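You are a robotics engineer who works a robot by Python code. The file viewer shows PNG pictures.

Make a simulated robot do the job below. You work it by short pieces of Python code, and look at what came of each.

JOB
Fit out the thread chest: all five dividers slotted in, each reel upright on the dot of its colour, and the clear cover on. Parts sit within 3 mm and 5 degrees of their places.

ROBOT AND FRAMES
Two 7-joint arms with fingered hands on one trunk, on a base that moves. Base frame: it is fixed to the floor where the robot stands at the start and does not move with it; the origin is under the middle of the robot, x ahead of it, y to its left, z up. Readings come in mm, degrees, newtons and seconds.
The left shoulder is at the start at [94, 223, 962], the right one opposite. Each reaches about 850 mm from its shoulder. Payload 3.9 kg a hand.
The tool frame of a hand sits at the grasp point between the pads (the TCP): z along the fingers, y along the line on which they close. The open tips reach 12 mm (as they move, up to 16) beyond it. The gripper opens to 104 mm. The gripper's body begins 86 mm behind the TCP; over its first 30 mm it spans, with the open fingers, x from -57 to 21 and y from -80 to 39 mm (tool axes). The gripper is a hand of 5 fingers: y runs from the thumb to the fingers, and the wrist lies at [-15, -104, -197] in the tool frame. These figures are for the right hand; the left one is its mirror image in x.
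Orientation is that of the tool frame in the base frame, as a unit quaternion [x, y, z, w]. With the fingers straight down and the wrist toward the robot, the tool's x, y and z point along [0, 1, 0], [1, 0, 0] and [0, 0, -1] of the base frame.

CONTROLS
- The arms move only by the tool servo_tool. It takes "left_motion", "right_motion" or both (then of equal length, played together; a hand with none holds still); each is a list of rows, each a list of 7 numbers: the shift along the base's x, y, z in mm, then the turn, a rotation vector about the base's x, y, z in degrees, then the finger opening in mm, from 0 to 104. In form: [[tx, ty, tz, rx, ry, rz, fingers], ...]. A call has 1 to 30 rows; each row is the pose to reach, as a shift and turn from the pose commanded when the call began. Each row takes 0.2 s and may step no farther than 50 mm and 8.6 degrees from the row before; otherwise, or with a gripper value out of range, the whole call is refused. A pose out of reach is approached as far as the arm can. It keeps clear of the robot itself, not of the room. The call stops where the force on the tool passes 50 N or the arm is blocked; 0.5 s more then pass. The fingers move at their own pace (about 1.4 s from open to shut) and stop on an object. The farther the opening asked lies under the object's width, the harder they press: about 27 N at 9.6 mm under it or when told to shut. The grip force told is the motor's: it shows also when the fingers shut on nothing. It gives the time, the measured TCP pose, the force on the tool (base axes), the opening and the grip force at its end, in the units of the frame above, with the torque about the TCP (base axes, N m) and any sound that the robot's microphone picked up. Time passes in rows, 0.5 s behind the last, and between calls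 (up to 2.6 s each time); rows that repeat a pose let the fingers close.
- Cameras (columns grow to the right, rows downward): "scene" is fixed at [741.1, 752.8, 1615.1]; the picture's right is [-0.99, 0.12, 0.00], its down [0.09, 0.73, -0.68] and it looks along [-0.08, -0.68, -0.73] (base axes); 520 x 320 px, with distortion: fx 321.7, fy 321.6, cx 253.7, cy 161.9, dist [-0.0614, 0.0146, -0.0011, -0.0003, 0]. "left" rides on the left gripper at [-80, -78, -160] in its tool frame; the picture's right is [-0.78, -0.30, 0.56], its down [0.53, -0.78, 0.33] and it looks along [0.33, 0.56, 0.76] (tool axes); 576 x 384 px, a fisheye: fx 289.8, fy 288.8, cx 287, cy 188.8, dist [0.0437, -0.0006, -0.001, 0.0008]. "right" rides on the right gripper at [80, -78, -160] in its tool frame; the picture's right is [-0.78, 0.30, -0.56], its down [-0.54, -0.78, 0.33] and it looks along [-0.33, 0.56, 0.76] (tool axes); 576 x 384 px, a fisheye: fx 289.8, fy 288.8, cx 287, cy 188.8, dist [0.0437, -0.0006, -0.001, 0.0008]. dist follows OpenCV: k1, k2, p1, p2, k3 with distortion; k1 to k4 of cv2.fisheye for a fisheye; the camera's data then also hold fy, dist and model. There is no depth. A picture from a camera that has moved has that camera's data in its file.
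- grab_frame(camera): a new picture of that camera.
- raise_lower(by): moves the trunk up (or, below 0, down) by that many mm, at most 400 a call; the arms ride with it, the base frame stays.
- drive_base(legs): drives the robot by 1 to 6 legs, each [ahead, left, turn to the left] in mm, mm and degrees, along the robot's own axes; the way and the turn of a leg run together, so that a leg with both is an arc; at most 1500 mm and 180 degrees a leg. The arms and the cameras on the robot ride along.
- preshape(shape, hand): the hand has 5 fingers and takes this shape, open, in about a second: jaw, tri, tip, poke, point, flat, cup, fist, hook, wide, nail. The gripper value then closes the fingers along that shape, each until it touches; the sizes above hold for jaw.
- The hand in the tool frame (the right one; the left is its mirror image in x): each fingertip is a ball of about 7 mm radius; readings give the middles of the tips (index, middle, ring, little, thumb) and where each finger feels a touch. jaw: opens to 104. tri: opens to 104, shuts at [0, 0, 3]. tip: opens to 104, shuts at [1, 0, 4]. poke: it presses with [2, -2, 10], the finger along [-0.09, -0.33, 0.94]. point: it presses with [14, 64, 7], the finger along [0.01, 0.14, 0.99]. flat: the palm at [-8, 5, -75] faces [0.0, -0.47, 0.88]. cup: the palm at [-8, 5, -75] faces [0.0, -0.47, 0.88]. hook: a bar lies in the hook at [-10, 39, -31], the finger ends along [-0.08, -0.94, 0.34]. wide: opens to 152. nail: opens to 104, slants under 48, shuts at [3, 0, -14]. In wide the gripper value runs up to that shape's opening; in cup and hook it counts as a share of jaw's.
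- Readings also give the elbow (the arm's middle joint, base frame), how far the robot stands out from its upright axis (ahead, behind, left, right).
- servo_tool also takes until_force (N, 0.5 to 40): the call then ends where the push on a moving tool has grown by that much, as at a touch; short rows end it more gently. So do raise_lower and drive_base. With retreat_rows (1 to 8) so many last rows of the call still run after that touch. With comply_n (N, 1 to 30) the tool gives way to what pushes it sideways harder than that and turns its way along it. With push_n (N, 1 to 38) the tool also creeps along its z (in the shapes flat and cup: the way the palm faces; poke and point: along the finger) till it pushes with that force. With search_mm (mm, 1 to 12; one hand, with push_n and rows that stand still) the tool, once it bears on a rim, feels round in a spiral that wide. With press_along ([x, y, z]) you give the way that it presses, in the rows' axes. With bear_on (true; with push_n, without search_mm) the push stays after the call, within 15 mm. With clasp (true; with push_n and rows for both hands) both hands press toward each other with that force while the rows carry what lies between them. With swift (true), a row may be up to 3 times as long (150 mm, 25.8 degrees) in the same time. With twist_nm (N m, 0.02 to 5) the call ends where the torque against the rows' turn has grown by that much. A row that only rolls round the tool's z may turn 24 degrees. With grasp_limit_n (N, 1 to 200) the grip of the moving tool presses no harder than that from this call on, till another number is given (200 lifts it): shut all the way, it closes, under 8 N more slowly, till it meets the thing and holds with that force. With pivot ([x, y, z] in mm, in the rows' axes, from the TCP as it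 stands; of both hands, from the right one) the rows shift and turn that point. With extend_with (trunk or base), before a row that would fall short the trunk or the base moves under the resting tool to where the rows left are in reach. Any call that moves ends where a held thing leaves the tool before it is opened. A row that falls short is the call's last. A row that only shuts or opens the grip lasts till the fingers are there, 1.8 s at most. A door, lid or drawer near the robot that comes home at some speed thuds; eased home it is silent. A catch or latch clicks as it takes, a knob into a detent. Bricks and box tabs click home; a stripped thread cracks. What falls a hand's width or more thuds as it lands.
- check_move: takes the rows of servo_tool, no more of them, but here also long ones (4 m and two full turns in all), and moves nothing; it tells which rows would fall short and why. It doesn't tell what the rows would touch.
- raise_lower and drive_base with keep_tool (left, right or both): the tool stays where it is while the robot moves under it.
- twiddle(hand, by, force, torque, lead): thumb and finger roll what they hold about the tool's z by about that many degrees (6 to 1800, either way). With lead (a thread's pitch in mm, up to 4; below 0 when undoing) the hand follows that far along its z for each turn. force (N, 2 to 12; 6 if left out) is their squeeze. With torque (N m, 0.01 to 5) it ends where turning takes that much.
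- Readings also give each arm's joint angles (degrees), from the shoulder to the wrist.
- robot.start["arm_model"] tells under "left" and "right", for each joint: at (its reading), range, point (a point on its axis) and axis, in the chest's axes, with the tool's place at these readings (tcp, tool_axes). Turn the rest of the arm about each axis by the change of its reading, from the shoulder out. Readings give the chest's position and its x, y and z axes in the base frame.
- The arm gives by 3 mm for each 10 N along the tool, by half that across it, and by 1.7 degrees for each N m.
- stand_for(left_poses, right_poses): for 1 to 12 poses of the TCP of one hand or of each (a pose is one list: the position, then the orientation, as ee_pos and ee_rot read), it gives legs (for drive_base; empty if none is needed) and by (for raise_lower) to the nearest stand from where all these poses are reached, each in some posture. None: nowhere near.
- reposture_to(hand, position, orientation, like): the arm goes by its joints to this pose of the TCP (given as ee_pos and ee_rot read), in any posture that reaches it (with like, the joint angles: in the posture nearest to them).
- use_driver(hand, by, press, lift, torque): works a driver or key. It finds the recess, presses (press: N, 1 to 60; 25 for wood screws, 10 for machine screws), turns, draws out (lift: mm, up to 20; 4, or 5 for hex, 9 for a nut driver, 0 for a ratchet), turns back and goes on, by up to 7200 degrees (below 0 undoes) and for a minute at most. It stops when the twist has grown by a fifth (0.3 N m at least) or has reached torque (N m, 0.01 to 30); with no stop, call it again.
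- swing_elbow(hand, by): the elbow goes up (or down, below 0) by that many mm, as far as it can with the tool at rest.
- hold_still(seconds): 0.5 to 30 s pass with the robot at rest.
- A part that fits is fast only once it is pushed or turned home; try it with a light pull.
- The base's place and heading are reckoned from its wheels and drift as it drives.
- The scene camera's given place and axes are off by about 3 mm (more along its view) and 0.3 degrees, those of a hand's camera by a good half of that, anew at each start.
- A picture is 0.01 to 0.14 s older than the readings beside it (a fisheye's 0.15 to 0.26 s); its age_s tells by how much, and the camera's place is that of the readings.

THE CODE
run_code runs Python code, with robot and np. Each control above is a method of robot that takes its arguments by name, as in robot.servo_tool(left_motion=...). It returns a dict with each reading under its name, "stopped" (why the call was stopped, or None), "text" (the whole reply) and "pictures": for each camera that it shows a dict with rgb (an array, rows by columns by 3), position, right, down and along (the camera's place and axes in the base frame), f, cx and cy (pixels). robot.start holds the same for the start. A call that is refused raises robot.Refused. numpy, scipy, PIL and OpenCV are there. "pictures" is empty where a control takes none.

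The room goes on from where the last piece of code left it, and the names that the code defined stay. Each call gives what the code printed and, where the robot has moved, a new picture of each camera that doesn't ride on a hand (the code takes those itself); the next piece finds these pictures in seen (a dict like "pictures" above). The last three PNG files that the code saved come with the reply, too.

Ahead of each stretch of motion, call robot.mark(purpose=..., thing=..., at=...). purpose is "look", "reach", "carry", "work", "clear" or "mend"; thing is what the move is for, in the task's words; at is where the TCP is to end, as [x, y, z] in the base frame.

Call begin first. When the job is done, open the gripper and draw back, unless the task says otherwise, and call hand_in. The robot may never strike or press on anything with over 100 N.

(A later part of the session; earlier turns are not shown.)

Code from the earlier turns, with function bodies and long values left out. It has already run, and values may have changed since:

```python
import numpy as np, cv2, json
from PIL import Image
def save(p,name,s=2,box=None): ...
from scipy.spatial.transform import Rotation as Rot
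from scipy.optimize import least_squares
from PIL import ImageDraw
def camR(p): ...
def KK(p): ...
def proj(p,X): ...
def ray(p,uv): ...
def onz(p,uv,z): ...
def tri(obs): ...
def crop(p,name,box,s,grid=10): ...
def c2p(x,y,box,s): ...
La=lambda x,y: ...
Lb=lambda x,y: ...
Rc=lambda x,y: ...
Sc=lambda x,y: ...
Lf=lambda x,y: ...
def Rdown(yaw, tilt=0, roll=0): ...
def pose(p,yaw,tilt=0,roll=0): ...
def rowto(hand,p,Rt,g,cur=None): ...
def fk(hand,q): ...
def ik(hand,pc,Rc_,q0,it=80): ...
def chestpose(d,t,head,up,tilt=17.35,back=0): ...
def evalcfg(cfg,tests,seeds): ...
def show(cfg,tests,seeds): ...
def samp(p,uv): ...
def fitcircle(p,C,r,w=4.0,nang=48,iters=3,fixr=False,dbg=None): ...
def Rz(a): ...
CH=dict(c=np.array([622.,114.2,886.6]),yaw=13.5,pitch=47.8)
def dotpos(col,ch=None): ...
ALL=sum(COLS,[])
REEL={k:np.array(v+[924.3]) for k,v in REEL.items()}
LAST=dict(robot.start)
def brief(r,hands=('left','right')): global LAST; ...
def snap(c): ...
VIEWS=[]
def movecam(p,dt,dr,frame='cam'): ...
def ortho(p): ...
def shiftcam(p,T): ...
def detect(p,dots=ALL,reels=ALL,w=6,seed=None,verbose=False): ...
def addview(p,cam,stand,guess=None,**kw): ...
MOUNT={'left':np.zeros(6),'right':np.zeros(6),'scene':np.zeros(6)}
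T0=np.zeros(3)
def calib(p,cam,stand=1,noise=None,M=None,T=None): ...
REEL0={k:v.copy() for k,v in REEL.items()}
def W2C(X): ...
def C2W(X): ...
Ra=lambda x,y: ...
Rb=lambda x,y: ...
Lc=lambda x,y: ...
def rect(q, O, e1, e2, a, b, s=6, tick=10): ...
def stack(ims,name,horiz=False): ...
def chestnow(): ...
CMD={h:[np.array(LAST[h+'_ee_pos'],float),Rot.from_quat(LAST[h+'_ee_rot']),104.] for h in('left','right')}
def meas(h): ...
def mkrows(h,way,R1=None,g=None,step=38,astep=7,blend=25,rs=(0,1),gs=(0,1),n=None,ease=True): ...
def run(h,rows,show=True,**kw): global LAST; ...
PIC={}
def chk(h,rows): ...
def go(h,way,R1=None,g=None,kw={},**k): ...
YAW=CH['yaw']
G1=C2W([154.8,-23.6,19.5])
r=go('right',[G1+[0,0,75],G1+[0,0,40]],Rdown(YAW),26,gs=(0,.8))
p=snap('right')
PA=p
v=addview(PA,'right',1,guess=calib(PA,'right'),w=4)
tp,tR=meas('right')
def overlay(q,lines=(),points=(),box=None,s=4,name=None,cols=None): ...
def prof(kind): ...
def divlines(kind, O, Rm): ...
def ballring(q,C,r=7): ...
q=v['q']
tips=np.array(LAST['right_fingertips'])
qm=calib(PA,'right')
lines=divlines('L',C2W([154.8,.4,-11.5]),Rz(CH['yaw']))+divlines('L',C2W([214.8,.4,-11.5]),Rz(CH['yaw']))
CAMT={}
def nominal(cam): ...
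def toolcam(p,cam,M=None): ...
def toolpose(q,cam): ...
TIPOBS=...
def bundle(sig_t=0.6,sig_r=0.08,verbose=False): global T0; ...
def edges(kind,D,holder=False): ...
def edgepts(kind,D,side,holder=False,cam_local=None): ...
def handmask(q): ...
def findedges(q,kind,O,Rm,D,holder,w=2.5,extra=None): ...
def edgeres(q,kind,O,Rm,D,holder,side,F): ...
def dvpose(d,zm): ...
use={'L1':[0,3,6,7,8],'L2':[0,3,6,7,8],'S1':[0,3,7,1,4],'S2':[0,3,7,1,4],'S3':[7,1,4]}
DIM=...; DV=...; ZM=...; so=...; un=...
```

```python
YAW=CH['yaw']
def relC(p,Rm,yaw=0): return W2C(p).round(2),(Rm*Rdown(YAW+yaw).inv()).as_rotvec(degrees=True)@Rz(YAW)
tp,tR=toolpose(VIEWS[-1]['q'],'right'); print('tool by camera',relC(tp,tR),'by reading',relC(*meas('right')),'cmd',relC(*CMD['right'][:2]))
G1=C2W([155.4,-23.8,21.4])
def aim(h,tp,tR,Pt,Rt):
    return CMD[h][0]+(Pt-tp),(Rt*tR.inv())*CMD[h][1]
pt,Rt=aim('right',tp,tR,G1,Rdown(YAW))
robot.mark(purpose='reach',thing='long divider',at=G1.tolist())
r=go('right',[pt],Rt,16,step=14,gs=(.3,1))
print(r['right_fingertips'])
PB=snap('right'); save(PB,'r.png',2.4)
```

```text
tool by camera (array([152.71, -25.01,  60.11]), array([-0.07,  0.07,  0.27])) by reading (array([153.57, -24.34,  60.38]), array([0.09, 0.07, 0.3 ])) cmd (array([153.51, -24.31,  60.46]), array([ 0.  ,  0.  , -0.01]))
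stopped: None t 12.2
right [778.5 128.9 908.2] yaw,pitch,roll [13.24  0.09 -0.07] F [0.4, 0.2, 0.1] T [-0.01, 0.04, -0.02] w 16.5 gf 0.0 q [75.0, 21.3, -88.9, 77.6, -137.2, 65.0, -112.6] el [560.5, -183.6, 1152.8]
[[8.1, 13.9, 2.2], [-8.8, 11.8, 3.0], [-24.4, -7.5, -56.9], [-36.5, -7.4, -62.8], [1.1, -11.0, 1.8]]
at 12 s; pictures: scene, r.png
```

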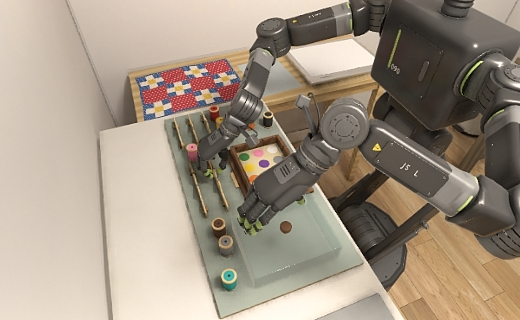

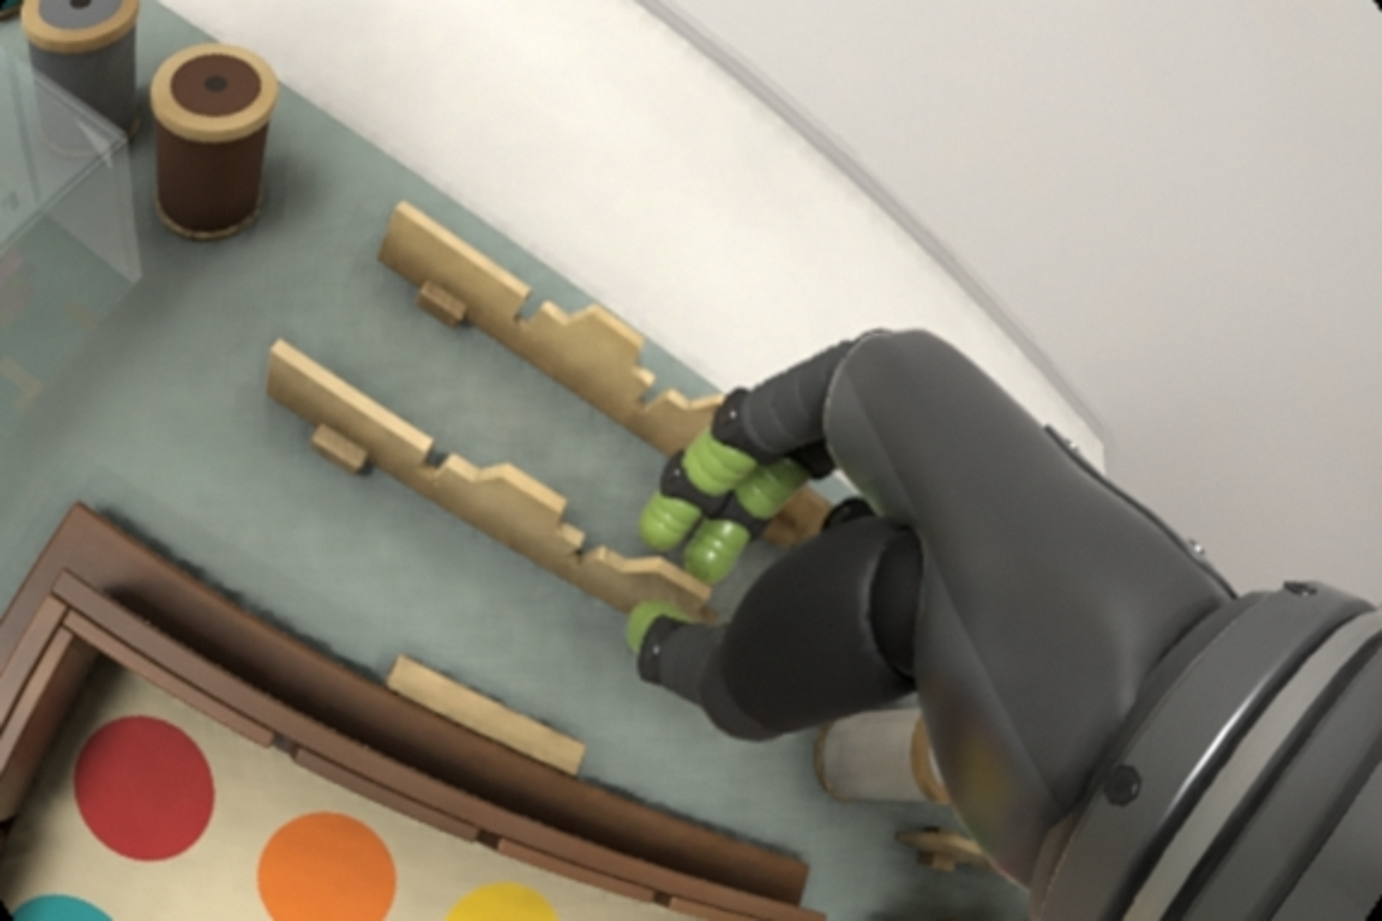

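```python
STAND=dict(DV)   # dividers usable as landmarks: name -> (kind,O,R,holder)
LMD={n:(n[0],*dvpose(DV[n],ZM),True) for n in DV}
FREE_DOTS=list(ALL); FREE_REELS=list(ALL)
def locate(p,cam,dots=None,reels=None,divs=(),verbose=True):
    ortho(p); samp(p,np.zeros((1,2))); p['_m']=handmask(p)
    q0=calib(p,cam); q=q0; x=np.zeros(6)
    for it in range(3):
        if it<2:
            obs=detect(q,FREE_DOTS if dots is None else dots,FREE_REELS if reels is None else reels,w=4 if it==0 else 3)
            LM=[dotpos(o[0][2:]) if o[0][0]=='d' else REEL[o[0][2:]] for o in obs]
        FS=[(LMD[n],*findedges(q,LMD[n][0],LMD[n][1],LMD[n][2],DIM,LMD[n][3],w=2 if it<2 else 1.3)) for n in divs] if (it>0 or not obs) else []
        def rs(x):
            q=movecam(q0,x[:3],x[3:]); o=[x[:3]/0.8,x[3:]/0.1]
            if obs: o.append(((proj(q,LM)-np.array([a[1] for a in obs]))*np.array([a[2] for a in obs])[:,None]).ravel()/0.08)
            for (k,O,Rm,hd),s,F in FS: o.append(edgeres(q,k,O,Rm,DIM,hd,s,F)/0.6)
            return np.concatenate(o)
        so=least_squares(rs,x,loss='soft_l1',f_scale=1.5); x=so.x; q=movecam(q0,x[:3],x[3:])
    if verbose: print('locate',[o[0] for o in obs],x.round(2),'rms',np.sqrt((so.fun[6:6+2*len(obs)]**2).mean()*.0064).round(3) if obs else None)
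    return q
def fitdiv(q,kind,O,Rm,holder=False,pri=(3,3,3,2,2,2),w0=3,extra=None,verbose=True,piv=(0,0,28)):
    x=np.zeros(6); piv=np.array(piv,float)
    def ps(x):
        Rn=Rm@cv2.Rodrigues(np.radians(x[3:]))[0]; return O+Rm@(x[:3]+piv)-Rn@piv,Rn
    for w in(w0,w0,2,1.5,1.3):
        s,F=findedges(q,kind,*ps(x),DIM,holder,w=w,extra=extra)
        so=least_squares(lambda x:np.r_[edgeres(q,kind,*ps(x),DIM,holder,s,F)/.25,x/np.array(pri)],x,loss='soft_l1',f_scale=1); x=so.x
    if verbose: print('fitdiv n',len(F),'dx',x.round(2),'med',(np.median(abs(so.fun[:-6]))*.25).round(2),'sd',np.sqrt(np.diag(np.linalg.inv(so.jac.T@so.jac))).round(2))
    return ps(x)+(F,)
q=locate(PB,'right',divs=['L2'])
print('tool',relC(*toolpose(q,'right')),'cmd',relC(*CMD['right'][:2]))
O,Rm,F=fitdiv(q,'L',*LMD['L1'][1:3],holder=True)
```

```text
locate ['d_orange', 'd_red', 'r_brown'] [ 1.12  0.23  0.32  0.01  0.   -0.01] rms 0.024
tool (array([154.56, -23.75,  22.37]), array([-0.05,  0.14, -0.24])) cmd (array([156.2 , -23.1 ,  21.75]), array([ 0.07, -0.07, -0.28]))
fitdiv n 84 dx [ 0.22 -0.17 -0.52  0.79 -0.03  0.41] med 0.06 sd [0.16 0.1  0.35 0.23 0.14 0.1 ]
at 12 s; pictures: none, as the robot has not moved
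```

```python
def grip(h,g,limit=None,d=(0,0,0),n=2,**kw):
    if limit: kw['grasp_limit_n']=limit
    return run(h,[[float(d[0]),float(d[1]),float(d[2]),0,0,0,g]]*n,**kw)
robot.mark(purpose='reach',thing='long divider',at=G1.tolist())
r=grip('right',0,15,d=Rz(YAW)@np.array([0.7,0,-0.5]),n=3)
print(r['text'])
PC=snap('right'); save(PC,'r.png',2.4)
q=locate(PC,'right',divs=['L2'])
print('tool',relC(*toolpose(q,'right')),'cmd',relC(*CMD['right'][:2]))
O,Rm,F=fitdiv(q,'L',*LMD['L1'][1:3],holder=True)
```

```text
stopped: None t 14.2
right [779.4 127.9 907.4] yaw,pitch,roll [13.23  0.18 -0.14] F [0.1, 0.7, 0.1] T [0.02, -0.03, 0.01] w 0.0 gf 14.7 q [75.0, 21.2, -88.9, 77.4, -137.2, 64.9, -112.7] el [560.5, -183.6, 1152.8]
clock: 14.2
left_ee_pos: [662.9, 410.0, 1103.0]
left_ee_rot: [0.618, 0.786, -0.001, -0.001]
left_wrist_force: [0.2, -0.1, -0.3]
left_mean force: [0.21, -0.26, 0.19]
left_ft_torque: [0.02, 0.04, 0.03]
left_gripper_width: 104.0
left_grip_force: 0.0
left_shape: jaw
left_fingertips: [[-6.2, 57.9, 3.5], [10.6, 58.9, 3.6], [27.8, 60.0, -0.1], [43.7, 56.9, -19.7], [-0.3, -58.6, 2.3]]
left_joint angles: [82.8, 47.7, -67.0, 98.9, 59.8, -82.8, 47.0]
left_elbow: [312.0, 551.4, 1211.0]
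right_ee_pos: [779.4, 127.9, 907.4]
right_ee_rot: [0.621, 0.784, -0.002, 0.0]
right_wrist_force: [0.1, 0.7, 0.1]
right_mean force: [0.39, 0.11, 0.47]
right_ft_torque: [0.02, -0.03, 0.01]
right_gripper_width: 0.0
right_grip_force: 14.7
right_shape: tri
right_fingertips: [[9.3, 6.2, 4.2], [-8.7, 6.1, 3.4], [-24.8, -7.0, -62.8], [-36.1, -7.5, -68.7], [0.6, -6.1, 1.8]]
right_touch: [[8.6, 2.1, 3.9], [-8.9, 3.0, 4.2], -, -, [0.0, -1.1, 3.2]]
right_joint angles: [75.0, 21.2, -88.9, 77.4, -137.2, 64.9, -112.7]
right_elbow: [560.5, -183.6, 1152.8]
right joints allow a turn about the tool's z of: [80.0, -40.0]
trunk travel left (down, up): [-347.0, 44.0]
robot x, y, heading: [178.1, 52.2, 13.9]
stands out: [648.0, 335.0, 531.0, 389.0]
chest position: [155.7, 48.5, 1232.7]
chest axes: [[0.9713, 0.2376, -0.0104], [-0.2376, 0.9714, -0.0008], [0.0099, 0.0033, 0.9999]]
locate ['d_orange', 'd_red', 'r_brown'] [ 0.2   0.99  0.49  0.03  0.02 -0.09] rms 0.018
tool (array([155.45, -23.58,  22.22]), array([-0.08,  0.07, -0.22])) cmd (array([156.9 , -23.1 ,  21.25]), array([ 0.07, -0.07, -0.28]))
fitdiv n 62 dx [-0.32 -0.34  0.6   0.74  0.12  0.26] med 0.05 sd [0.69 0.12 1.57 0.64 0.28 0.29]
at 14 s; pictures: scene, r.png
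```

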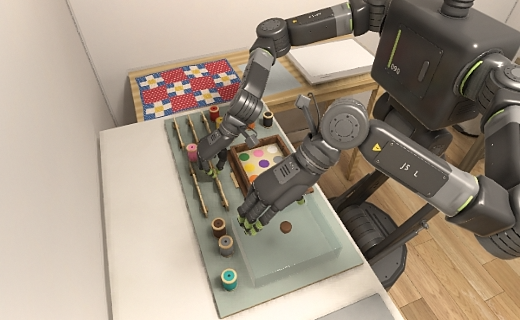

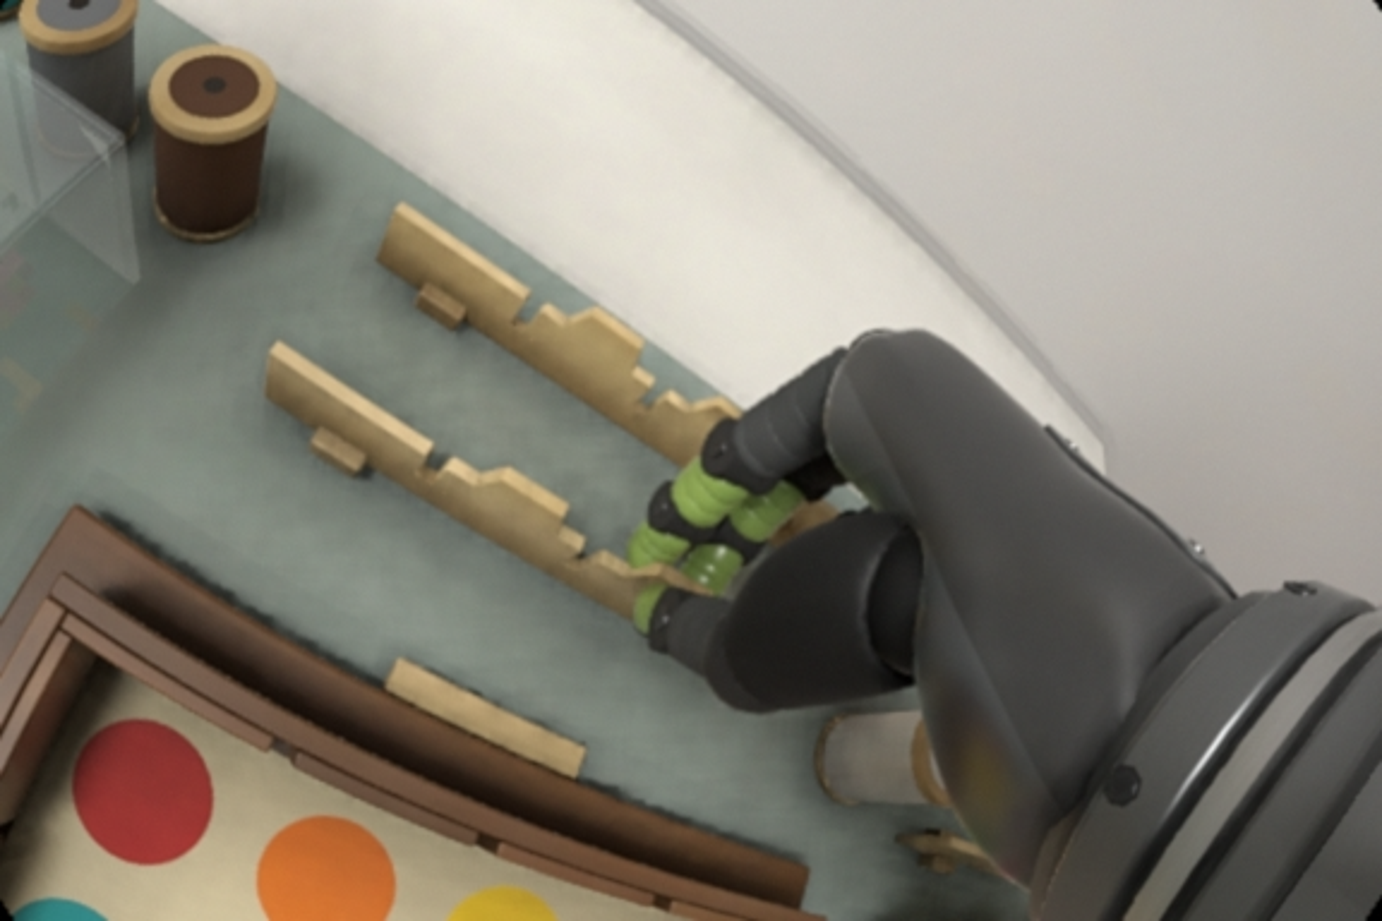

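```python
tp,tR=toolpose(q,'right')
def inhand(tp,tR,O,Rm): return tR.inv().apply(O-tp),tR.inv().as_matrix()@Rm
def held(tp,tR,H): return tp+tR.apply(H[0]),tR.as_matrix()@H[1]
H_g=inhand(tp,tR,LMD['L1'][1],Rz(YAW)); print(H_g)
qC=q
p0=CMD['right'][0]
d=Rz(YAW)
T=p0+d@np.array([24-155.4,-0.25,48])
robot.mark(purpose='carry',thing='long divider',at=(T-[0,0,36]).tolist())
r=go('right',[p0+[0,0,10]],step=5)
r=go('right',[p0+[0,0,58],T+[0,0,10],T],step=28,blend=18)
print(r['right_touch'],r['right_fingertips'])
PD=snap('right'); PDl=snap('left'); save(PD,'r.png',2.4); crop(PDl,'l.png',(456,120,576,330),5)
```

```text
(array([23.85, -0.13, 35.15]), array([[ 0.,  1., -0.],
       [ 1., -0., -0.],
       [-0., -0., -1.]]))
stopped: None t 15.3
right [778.4 130.7 917.8] yaw,pitch,roll [13.23  0.18 -0.14] F [0.4, -0.6, -0.6] T [0.02, 0.0, 0.02] w 0.0 gf 15.0 q [76.0, 21.5, -88.5, 78.3, -136.4, 65.9, -112.9] el [562.2, -187.6, 1155.8]
stopped: None t 17.5
right [651.6  99.7 955. ] yaw,pitch,roll [13.23  0.11 -0.23] F [0.4, 0.0, -0.2] T [0.01, 0.01, 0.0] w 0.0 gf 14.6 q [77.4, 31.4, -89.7, 112.0, -139.5, 83.4, -95.9] el [556.6, -244.0, 1169.4]
[[8.8, 1.8, 4.4], [-9.0, 1.4, 4.1], None, None, [0.1, -1.8, 2.6]] [[9.3, 6.2, 4.2], [-8.7, 6.1, 3.4], [-25.2, -5.0, -64.8], [-37.9, -5.9, -70.4], [0.6, -6.1, 1.8]]
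at 17 s; pictures: scene, r.png, l.png
```

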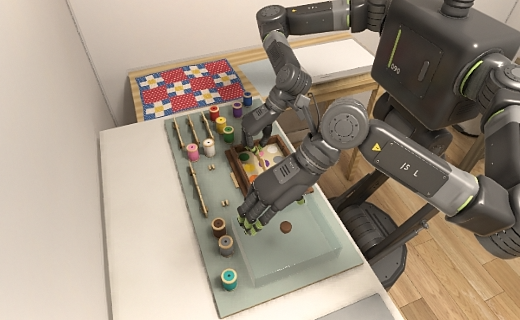

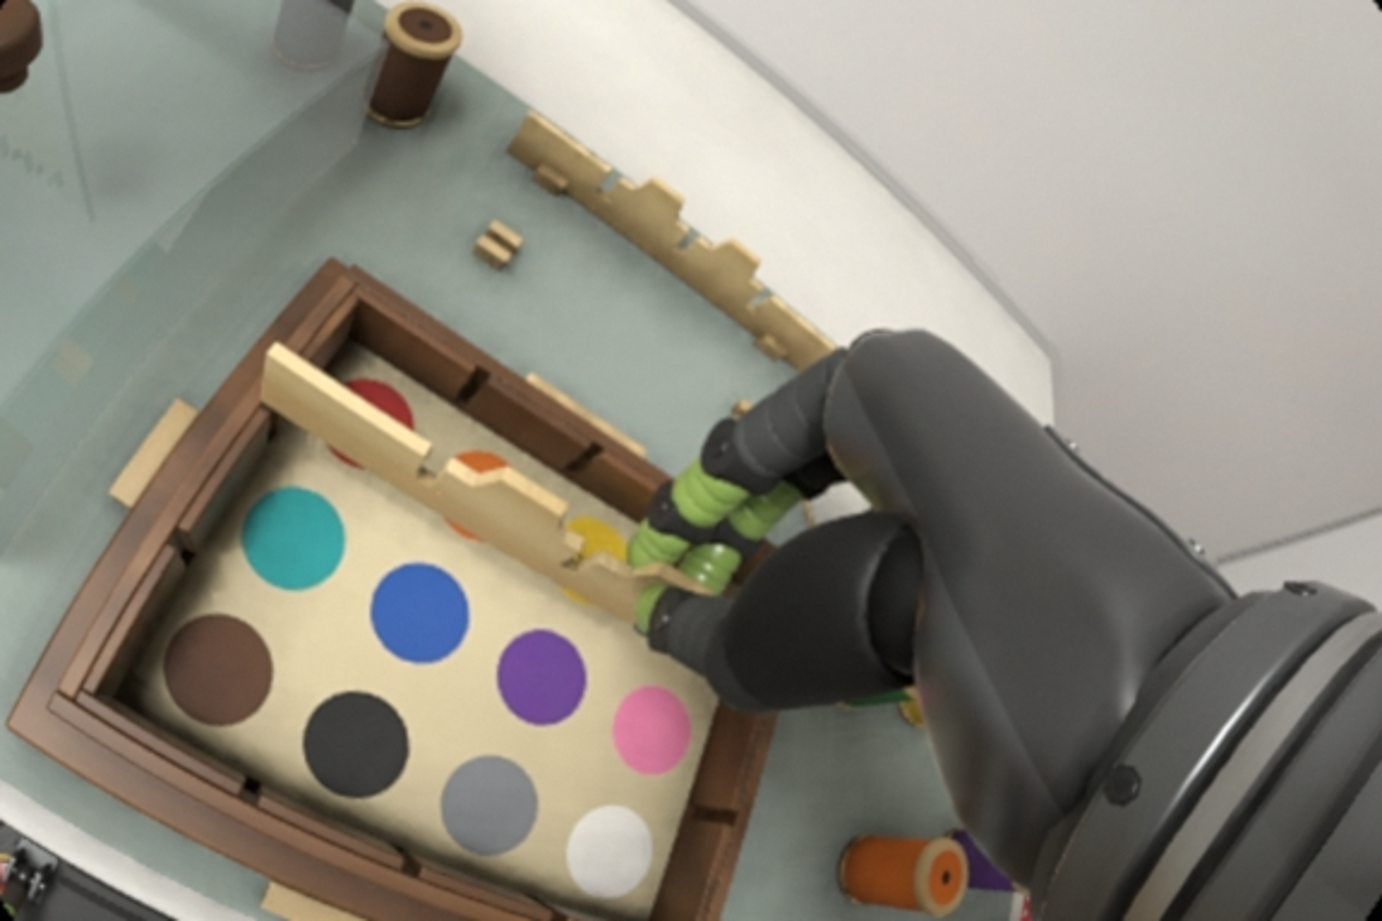

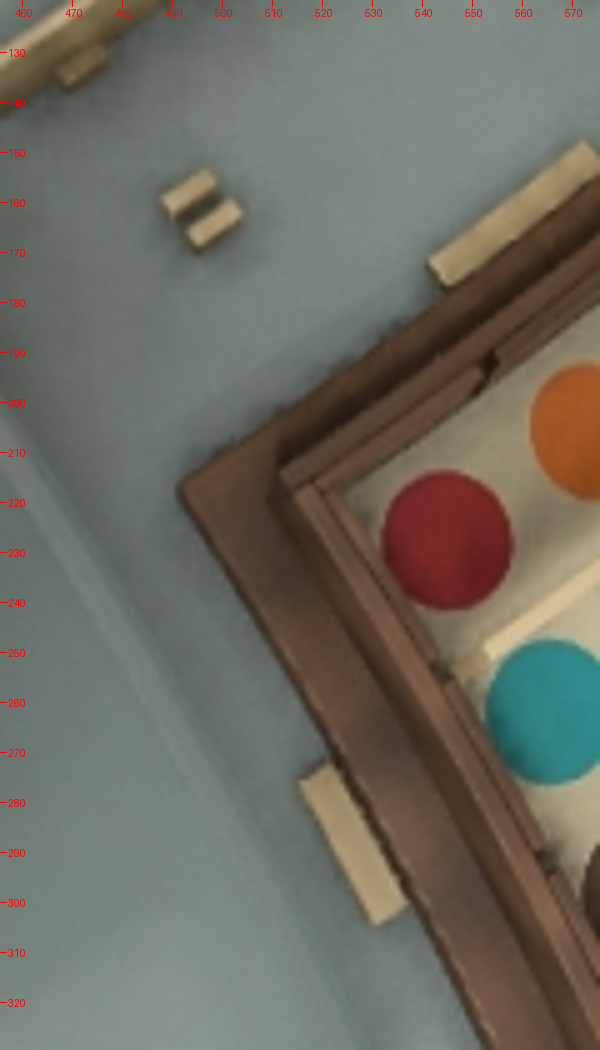

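```python
v=addview(PD,'right',1,guess=calib(PD,'right'),w=4,dots=['white','grey','black','brown','pink','purple','blue','teal'])
v2=addview(PDl,'left',1,guess=calib(PDl,'left'),w=4)
bundle(); REEL.update({k:v.copy() for k,v in REEL0.items()}); YAW=CH['yaw']
LMD={n:(n[0],*dvpose(DV[n],ZM),True) for n in DV if n!='L1'}
def fit2(qs,kind,O,Rm,holder=False,pri=(.4,.3,.3,2,2,2),w0=3,piv=(0,0,31),extra=None):
    x=np.zeros(6); piv=np.array(piv,float)
    def ps(x):
        Rn=Rm@cv2.Rodrigues(np.radians(x[3:]))[0]; return O+Rm@(x[:3]+piv)-Rn@piv,Rn
    for w in(w0,w0,2,1.5,1.3):
        FS=[(q,*findedges(q,kind,*ps(x),DIM,holder,w=w,extra=extra)) for q in qs]
        so=least_squares(lambda x:np.r_[np.concatenate([edgeres(q,kind,*ps(x),DIM,holder,s,F) for q,s,F in FS])/.25,x/np.array(pri)],x,loss='soft_l1',f_scale=1); x=so.x
    print('fit n',[len(f[2]) for f in FS],'dx',x.round(2),'med',(np.median(abs(so.fun[:-6]))*.25).round(2),'sd',np.sqrt(np.diag(np.linalg.inv(so.jac.T@so.jac))).round(2))
    return ps(x)
def report(kind,O,Rm):
    Lh=DIM[kind]/2
    print('  bottom ends',W2C(O+Rm@[0,Lh,0]).round(2),W2C(O+Rm@[0,-Lh,0]).round(2),'top ends',W2C(O+Rm@[0,Lh,DIM['h']]).round(2),W2C(O+Rm@[0,-Lh,DIM['h']]).round(2))
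qr=v['q'];ql=v2['q']; qr['_m']=handmask(qr); ql['_m']=np.zeros((384,576),bool)
tp,tR=toolpose(qr,'right'); print('tool',relC(tp,tR),'cmd',relC(*CMD['right'][:2]))
O0,R0_=held(tp,tR,H_g); report('L',O0,R0_)
O,Rm=fit2([qr],'L',O0,R0_,piv=(0,-24,31)); report('L',O,Rm)
O,Rm=fit2([qr,ql],'L',O0,R0_,piv=(0,-24,31)); report('L',O,Rm)
def prof(kind):
    h,ht,Lh=DIM['h'],DIM['ht'],DIM[kind]/2
    if kind=='L':
        top=[(-Lh,0),(-Lh,h)]
        for c,t in((-48,-24),(0,24),(48,None)):
            top+=[(c-3.5,h),(c-2.5,h-3),(c-2.5,h/2),(c+2.5,h/2),(c+2.5,h-3),(c+3.5,h)]
            if t is not None: top+=[(t-13,h),(t-9.3,ht),(t+9.3,ht),(t+13,h)]
        return np.array(top+[(Lh,h),(Lh,0),(-Lh,0)],float)
    pr=[(-Lh,0),(-Lh,h),(-13,h),(-9.3,ht),(9.3,ht),(13,h),(Lh,h),(Lh,0)]
    for c in(24,-24): pr+=[(c+3.5,0),(c+2.5,3),(c+2.5,h/2),(c-2.5,h/2),(c-2.5,3),(c-3.5,0)]
    return np.array(pr+[(-Lh,0)],float)
overlay(qr,divlines('L',O,Rm),box=(90,130,300,290),s=6.5,name='a.png')
overlay(ql,divlines('L',O,Rm),box=(526,220,576,275),s=16,name='b.png')
rect(qr,[0,0,27],[0,1,0],[1,0,0],(-110,110),(-90,90),6).save('c.png')
```

```text
right 1 8 ['d_white', 'd_grey', 'd_black', 'd_purple', 'd_blue', 'd_teal', 'r_brown', 'r_orange']
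left 1 5 ['d_orange', 'd_red', 'r_grey', 'r_brown', 'r_teal']
{'c': array([622.1 , 116.16, 884.92]), 'yaw': np.float64(13.437593644001604), 'pitch': np.float64(47.999758175547235)} ztop 922.79 sd [0.8  0.69 1.09 0.1  0.03 1.09]
{'left': array([-2.23,  1.06,  0.92, -0.02,  0.18, -0.05]), 'right': array([ 0.83, -0.92,  1.22,  0.05, -0.02,  0.03]), 'scene': array([-1.24, -0.5 , -1.17, -0.13,  0.18,  0.1 ])} [-0.03  0.56  0.11]
tool (array([ 23.62, -24.3 ,  70.34]), array([-0.11,  0.04, -0.24])) cmd (array([ 24.97, -23.88,  69.46]), array([ 0.07, -0.07, -0.21]))
  bottom ends [23.6  98.28 35.1 ] [ 23.53 -99.31  35.19] top ends [23.59 98.29 64.01] [ 23.52 -99.3   64.1 ]
fit n [93] dx [-0.69 -0.05  0.16  1.44  0.88  0.68] med 0.11 sd [0.17 0.09 0.35 0.2  0.12 0.1 ]
  bottom ends [20.99 98.96 38.36] [ 23.25 -98.56  33.48] top ends [21.42 98.25 67.27] [ 23.68 -99.27  62.39]
fit n [93, 26] dx [-0.59  0.17 -0.14  1.12  1.04  0.51] med 0.12 sd [0.16 0.09 0.32 0.18 0.11 0.09]
  bottom ends [21.36 99.03 37.37] [ 23.04 -98.52  33.59] top ends [21.88 98.48 66.28] [ 23.55 -99.07  62.5 ]
at 17 s; pictures: a.png, b.png, c.png
```

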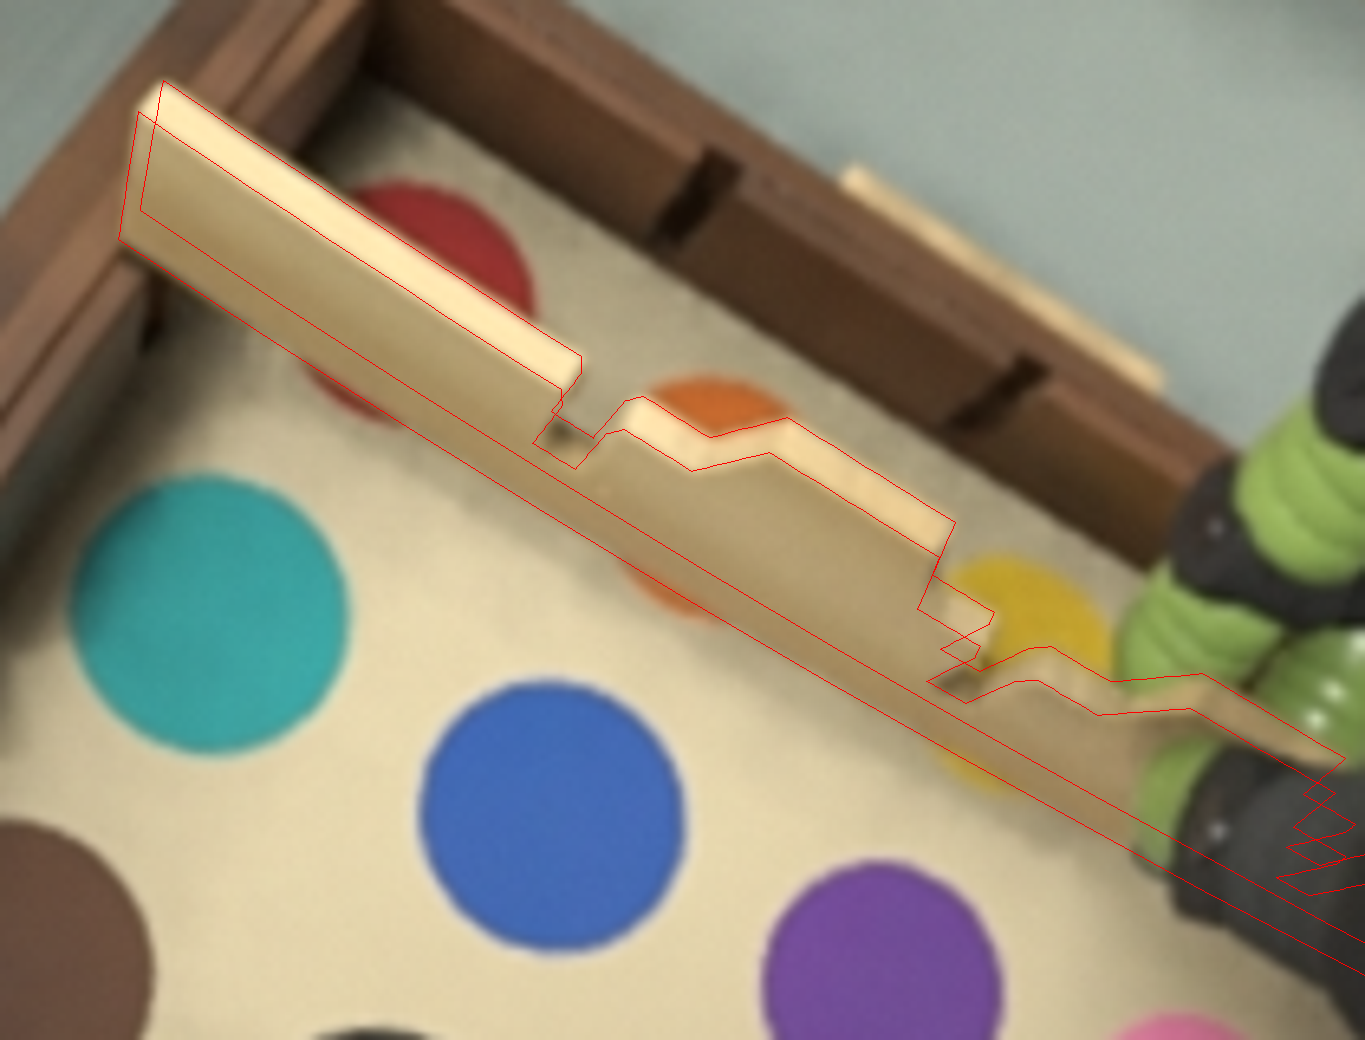

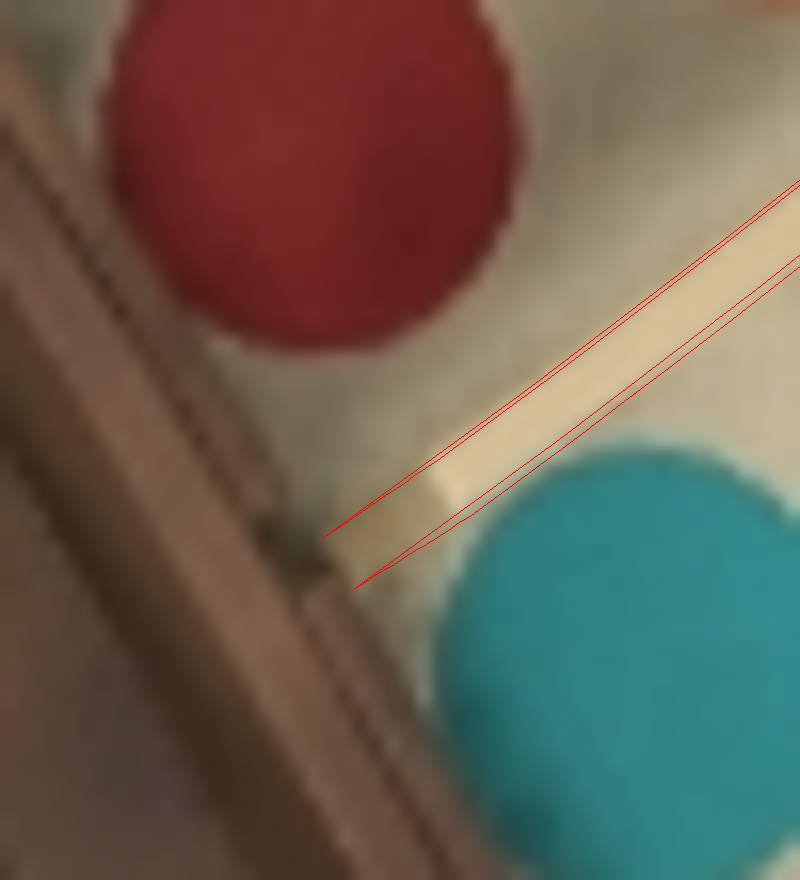

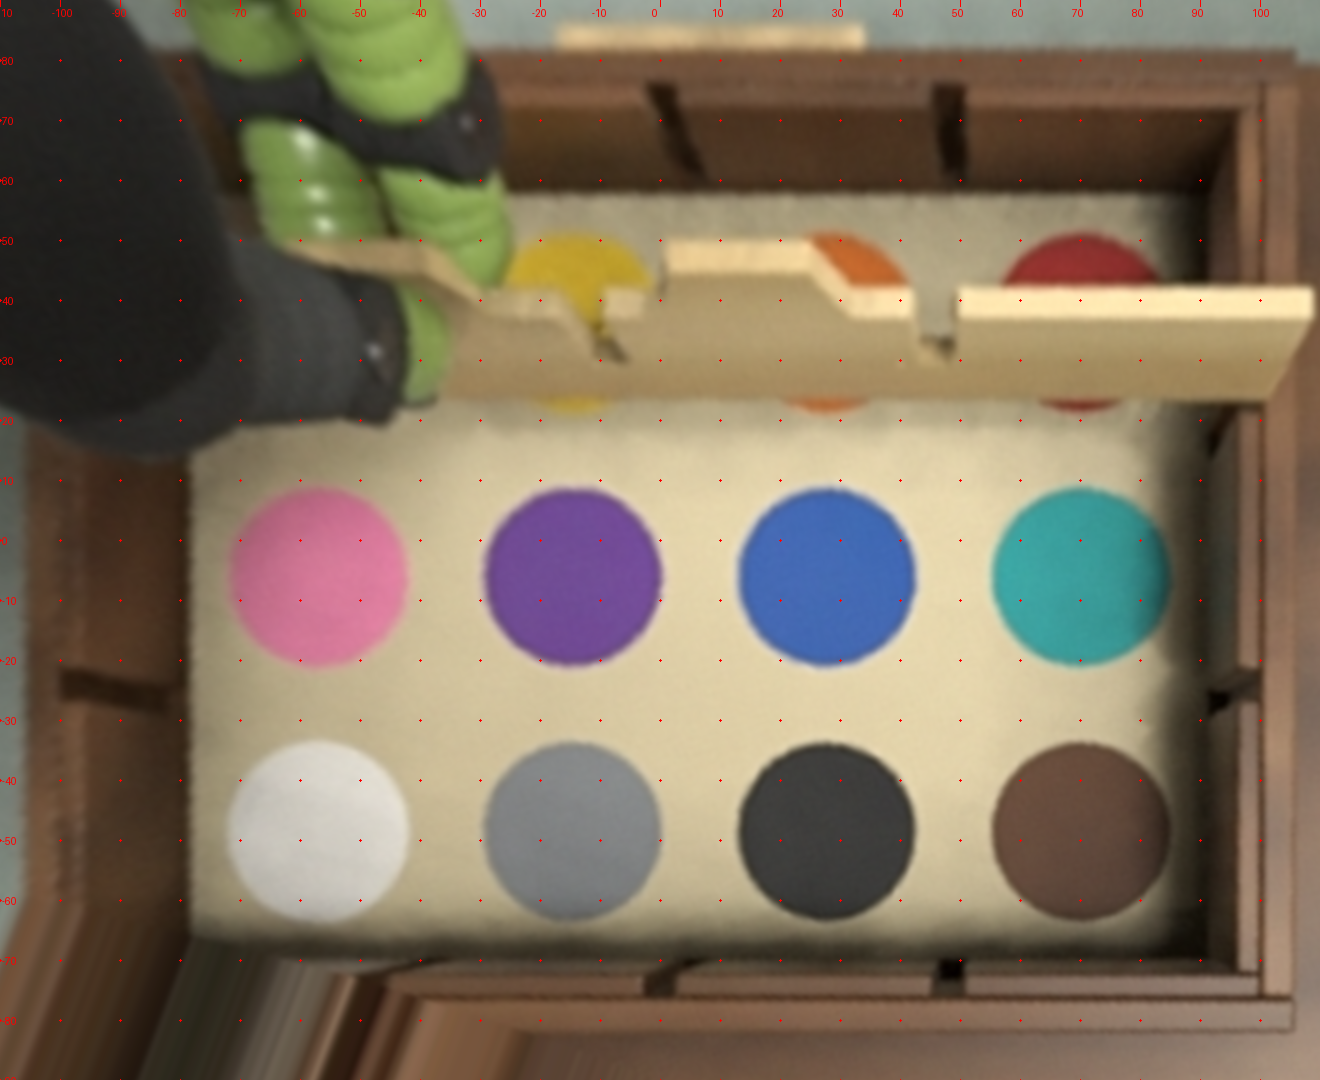

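```python
vB=addview(PB,'right',1,guess=calib(PB,'right'),w=4)
bundle(); REEL.update({k:v.copy() for k,v in REEL0.items()}); YAW=CH['yaw']
for vv in VIEWS: vv['q']['_m']=handmask(vv['q']) if vv['cam']=='right' else np.zeros((384,576),bool)
use={'L1':[0,3,6,7,8,11],'L2':[0,3,6,7,8,9,10,11],'S1':[0,3,7,1,4],'S2':[0,3,7,1,4],'S3':[7,1,4]}
def exf(n,i):
    if i in(8,11): return lambda X:X[:,1]>-12
    if i==9: return lambda X:X[:,1]>-60
    return None
for it in range(4):
    FS=[(n,i,*findedges(VIEWS[i]['q'],n[0],*dvpose(DV[n],ZM),DIM,True,w=2 if it<2 else 1.3,extra=exf(n,i))) for n in DV for i in use[n]]
    x0=np.r_[np.ravel(list(DV.values())),ZM,list(DIM.values())]
    def rs(x):
        d,zm,D=un(x); return np.r_[np.concatenate([edgeres(VIEWS[i]['q'],n[0],*dvpose(d[n],zm),D,True,s,F) for n,i,s,F in FS]),x[3:20:4]*3]
    so=least_squares(rs,x0,loss='cauchy',f_scale=.3); DV,ZM,DIM=un(so.x)
print({k:v.round(2) for k,v in DV.items()},ZM,{k:float(round(v,2)) for k,v in DIM.items()},np.median(abs(so.fun)))
for n,i,s,F in FS:
    if n[0]=='L':
        X,_,tag=edgepts('L',DIM,s,True); e=edgeres(VIEWS[i]['q'],'L',*dvpose(DV[n],ZM),DIM,True,s,F); tg=tag[F[:,0].astype(int)]
        print(n,i,{str(tuple(np.round(t,0).astype(int).tolist())):(float(np.median(e[(tg==t).all(1)]).round(2)),int((tg==t).all(1).sum())) for t in np.unique(tg,axis=0)})
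qr=VIEWS[9]['q'];ql=VIEWS[10]['q']
def slotlines(z=27):
    out=[]
    for u in(-24,24):
        for s in(-1,1): out.append(C2W([[u-2.5,s*96,z],[u-2.5,s*100,z],[u+2.5,s*100,z],[u+2.5,s*96,z]]))
    for v_ in(-48,0,48):
        for s in(-1,1): out.append(C2W([[s*72,v_-2.5,z],[s*76,v_-2.5,z],[s*76,v_+2.5,z],[s*72,v_+2.5,z]]))
    out.append(C2W([[-81.5,-105.5,z],[81.5,-105.5,z],[81.5,105.5,z],[-81.5,105.5,z],[-81.5,-105.5,z]]))
    return out
tp,tR=toolpose(qr,'right'); O0,R0_=held(tp,tR,H_g)
O,Rm=fit2([qr,ql],'L',O0,R0_,piv=(0,-24,31),pri=(.7,.3,.3,2,2,2)); report('L',O,Rm)
overlay(ql,divlines('L',O,Rm)+slotlines(),box=(506,200,576,305),s=10,name='b.png')
PDs=snap('scene'); qs=calib(PDs,'scene',0)
overlay(qs,divlines('L',O,Rm),box=(220,120,300,200),s=12,name='a.png')
```

```text
right 1 3 ['d_orange', 'd_red', 'r_brown']
{'c': array([621.86, 116.22, 884.84]), 'yaw': np.float64(13.467905221782463), 'pitch': np.float64(47.99911319530664)} ztop 922.71 sd [0.77 0.67 1.09 0.1  0.03 1.09]
{'left': array([-2.2 ,  1.25,  0.88, -0.04,  0.18, -0.06]), 'right': array([ 0.86, -0.9 ,  1.3 ,  0.06, -0.03,  0.  ]), 'scene': array([-0.92, -0.42, -1.19, -0.13,  0.17,  0.08])} [-0.12  0.54  0.12]
{'L1': array([155.1 ,   0.13,  -0.04,  -0.3 ]), 'L2': array([215.16,   0.27,  -0.04,  -0.49]), 'S1': array([ 119.82, -250.12,    0.05,   -0.  ]), 'S2': array([ 170.08, -249.98,    0.02,   -0.02]), 'S3': array([ 220.23, -250.4 ,    0.04,   -0.  ])} -12.66330043347923 {'L': 197.9, 'S': 150.31, 'h': 28.68, 'ht': 40.68, 't': 4.15, 'tw': 9.08, 'tb': 13.22} 0.11116398052212245
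L1 0 {'(0, -1, 0)': (0.23, 8), '(0, 0, -1)': (0.05, 33), '(0, 1, 0)': (-0.09, 8), '(1, 0, 1)': (0.04, 42), '(1, 1, 0)': (-0.14, 8)}
L1 3 {'(0, -1, 0)': (-0.11, 3), '(0, 0, -1)': (0.13, 33), '(0, 1, 0)': (-0.19, 8), '(1, 0, 1)': (0.17, 42), '(1, 1, 0)': (-0.14, 8)}
L1 6 {'(0, -1, 0)': (-0.04, 8), '(0, 0, -1)': (-0.05, 30), '(0, 0, 1)': (-0.07, 19), '(1, 0, 1)': (-0.02, 34), '(1, 1, 0)': (-0.46, 8)}
L1 7 {'(0, 0, -1)': (-0.1, 30), '(0, 0, 1)': (-0.01, 21), '(0, 1, 0)': (-0.17, 6), '(1, -1, 0)': (-0.05, 8), '(1, 0, 1)': (-0.02, 42)}
L1 8 {'(0, 0, -1)': (-0.13, 11), '(0, 0, 1)': (-0.03, 22), '(0, 1, 0)': (0.13, 7), '(1, -1, 0)': (-0.77, 1), '(1, 0, 1)': (-0.04, 20), '(1, 1, 0)': (-0.07, 4)}
L1 11 {'(0, 0, -1)': (-0.12, 15), '(0, 0, 1)': (0.04, 22), '(0, 1, 0)': (0.06, 7), '(1, 0, 1)': (0.06, 22), '(1, 1, 0)': (0.18, 4)}
L2 0 {'(0, -1, 0)': (-0.12, 8), '(0, 0, -1)': (0.11, 33), '(0, 1, 0)': (-0.16, 8), '(1, 0, 1)': (-0.01, 38), '(1, 1, 0)': (-0.16, 8)}
L2 3 {'(0, -1, 0)': (0.09, 7), '(0, 0, -1)': (0.18, 33), '(0, 1, 0)': (-0.19, 8), '(1, 0, 1)': (0.16, 34), '(1, 1, 0)': (-0.05, 7)}
L2 6 {'(0, -1, 0)': (0.23, 6), '(0, 0, -1)': (-0.02, 32), '(0, 0, 1)': (-0.01, 2), '(1, 0, 1)': (-0.06, 42), '(1, 1, 0)': (-0.08, 7)}
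L2 7 {'(0, 0, -1)': (-0.03, 29), '(0, 1, 0)': (0.07, 8), '(1, -1, 0)': (0.01, 8), '(1, 0, 1)': (-0.15, 42)}
L2 8 {'(0, 0, -1)': (-0.11, 11), '(0, 0, 1)': (0.01, 22), '(0, 1, 0)': (0.15, 7), '(1, -1, 0)': (-0.31, 4), '(1, 0, 1)': (-0.04, 22), '(1, 1, 0)': (-0.07, 4)}
L2 9 {'(0, -1, 0)': (-0.14, 4), '(0, 0, -1)': (-0.09, 27), '(0, 1, 0)': (0.04, 8), '(1, 0, 1)': (-0.38, 24), '(1, 1, 0)': (0.89, 5)}
L2 10 {'(0, -1, 0)': (0.24, 8), '(0, 0, -1)': (0.08, 33), '(0, 0, 1)': (0.06, 2), '(1, 0, 1)': (0.1, 42), '(1, 1, 0)': (0.04, 6)}
L2 11 {'(0, 0, -1)': (-0.28, 17), '(0, 0, 1)': (0.05, 22), '(0, 1, 0)': (0.14, 8), '(1, 0, 1)': (0.01, 22), '(1, 1, 0)': (-0.09, 4)}
fit n [93, 25] dx [-0.47  0.11  0.    0.99  1.3   0.5 ] med 0.13 sd [0.14 0.08 0.28 0.16 0.11 0.08]
  bottom ends [21.38 99.09 37.33] [ 22.93 -98.77  33.95] top ends [22.02 98.61 65.99] [ 23.57 -99.26  62.61]
at 17 s; pictures: b.png, a.png
```

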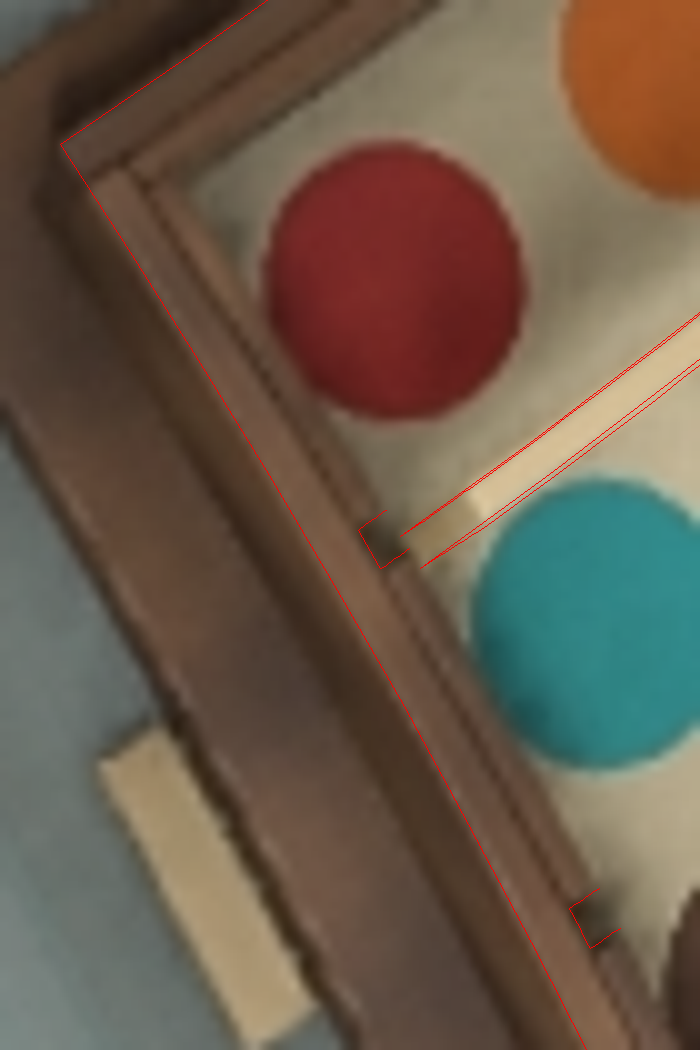

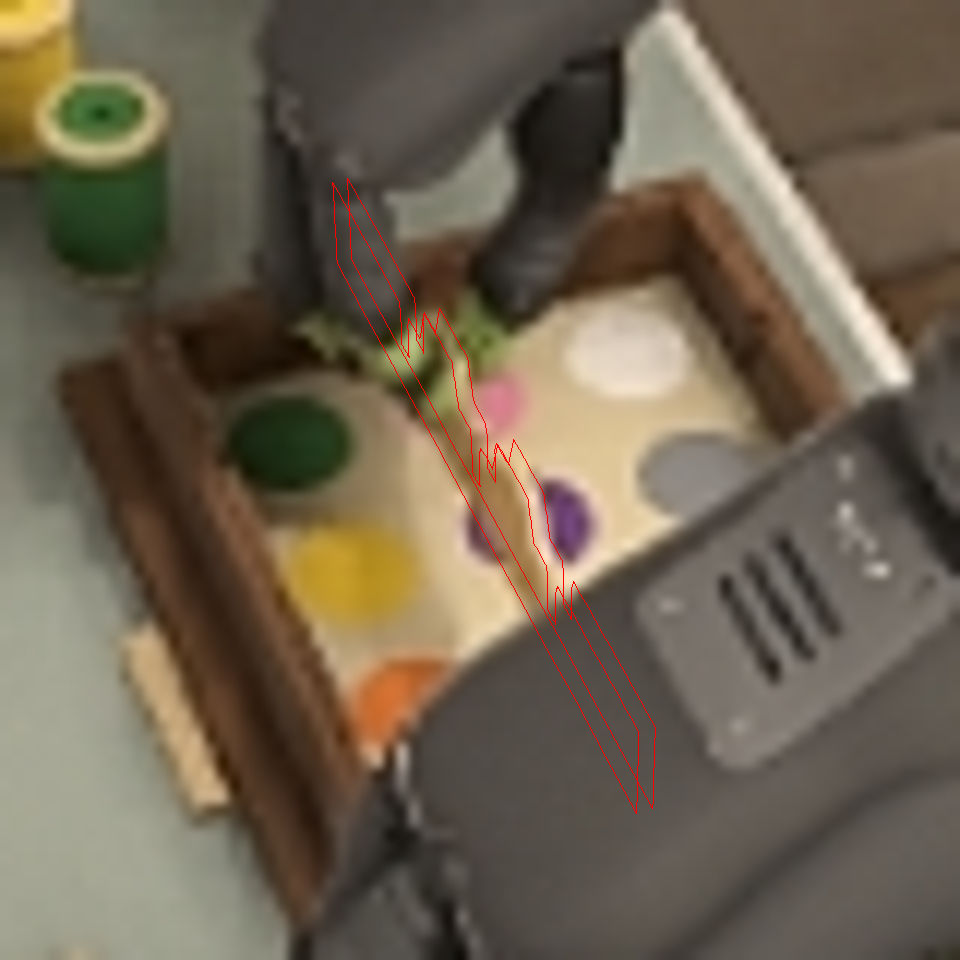

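```python
def correct(h,tp,tR,O,Rm,Ot,Rt):
    dR=Rot.from_matrix(Rt@Rm.T); ntp=Ot+dR.apply(tp-O)
    return CMD[h][0]+(ntp-tp),dR*CMD[h][1]
Rt=Rz(YAW)@Rot.from_euler('x',0.2,degrees=True).as_matrix()
pt,Rn=correct('right',tp,tR,O,Rm,C2W([24,0,29.5]),Rt)
print(pt-CMD['right'][0],(Rn*CMD['right'][1].inv()).as_rotvec(degrees=True)@Rz(YAW))
Hh=inhand(tp,tR,O,Rm)
r=go('right',[pt],Rn,n=3)
LMD={n:(n[0],*dvpose(DV[n],ZM),True) for n in DV if n!='L1'}
def look(kind,H,piv,rd,useleft=True,pri=(.7,.3,.3,2,2,2),extra=None,ld=None,ldiv=('L2',),rdiv=()):
    pr=snap('right'); qr=locate(pr,'right',dots=rd,divs=rdiv); qs=[qr]; ql=None
    if useleft:
        pl=snap('left'); ql=locate(pl,'left',dots=ld,divs=[d for d in ldiv if d in LMD]); ql['_m']=np.zeros((384,576),bool); qs.append(ql)
    tp,tR=toolpose(qr,'right'); print('tool',relC(tp,tR))
    O0,R0_=held(tp,tR,H); print(' if unmoved in hand:',end=''); report(kind,O0,R0_)
    O,Rm=fit2(qs,kind,O0,R0_,piv=piv,pri=pri,extra=extra); report(kind,O,Rm)
    return qr,ql,tp,tR,O,Rm
RD=['white','grey','black','brown','pink','purple','blue','teal']
qr,ql,tp,tR,O,Rm=look('L',Hh,(0,-24,31),RD)
overlay(ql,slotlines(),box=(526,225,576,280),s=16,name='b.png')
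overlay(qr,slotlines(),box=(90,130,300,290),s=6.5,name='a.png')
```

```text
[ 0.77  0.5  -5.79] [-0.77 -1.28 -0.46]
stopped: None t 18.4
right [651.1  98.3 949.7] yaw,pitch,roll [12.76 -1.31 -0.72] F [-0.9, -0.1, 0.4] T [0.02, -0.02, -0.04] w 0.0 gf 14.5 q [76.9, 31.0, -90.6, 112.2, -141.9, 83.9, -94.6] el [559.1, -238.5, 1163.4]
locate ['d_white', 'd_grey', 'd_black', 'd_purple', 'd_blue', 'd_teal', 'r_brown', 'r_orange'] [-0.17  0.31  1.55 -0.15 -0.13 -0.03] rms 0.044
locate ['d_orange', 'd_red', 'r_grey', 'r_brown', 'r_teal'] [ 0.21  0.24 -0.59 -0.06  0.03 -0.06] rms 0.024
tool (array([ 24.79, -23.9 ,  64.97]), array([-0.64, -1.13, -0.78]))
 if unmoved in hand:  bottom ends [24.39 99.15 30.71] [ 24.2  -98.74  29.21] top ends [24.43 98.93 59.38] [ 24.25 -98.96  57.88]
fit n [89, 33] dx [ 0.05  0.17  0.05 -0.47 -0.04 -0.65] med 0.15 sd [0.15 0.12 0.28 0.16 0.11 0.08]
  bottom ends [25.86 99.06 29.76] [ 23.42 -98.83  29.88] top ends [25.89 99.08 58.43] [ 23.45 -98.81  58.55]
at 18 s; pictures: scene, b.png, a.png
```

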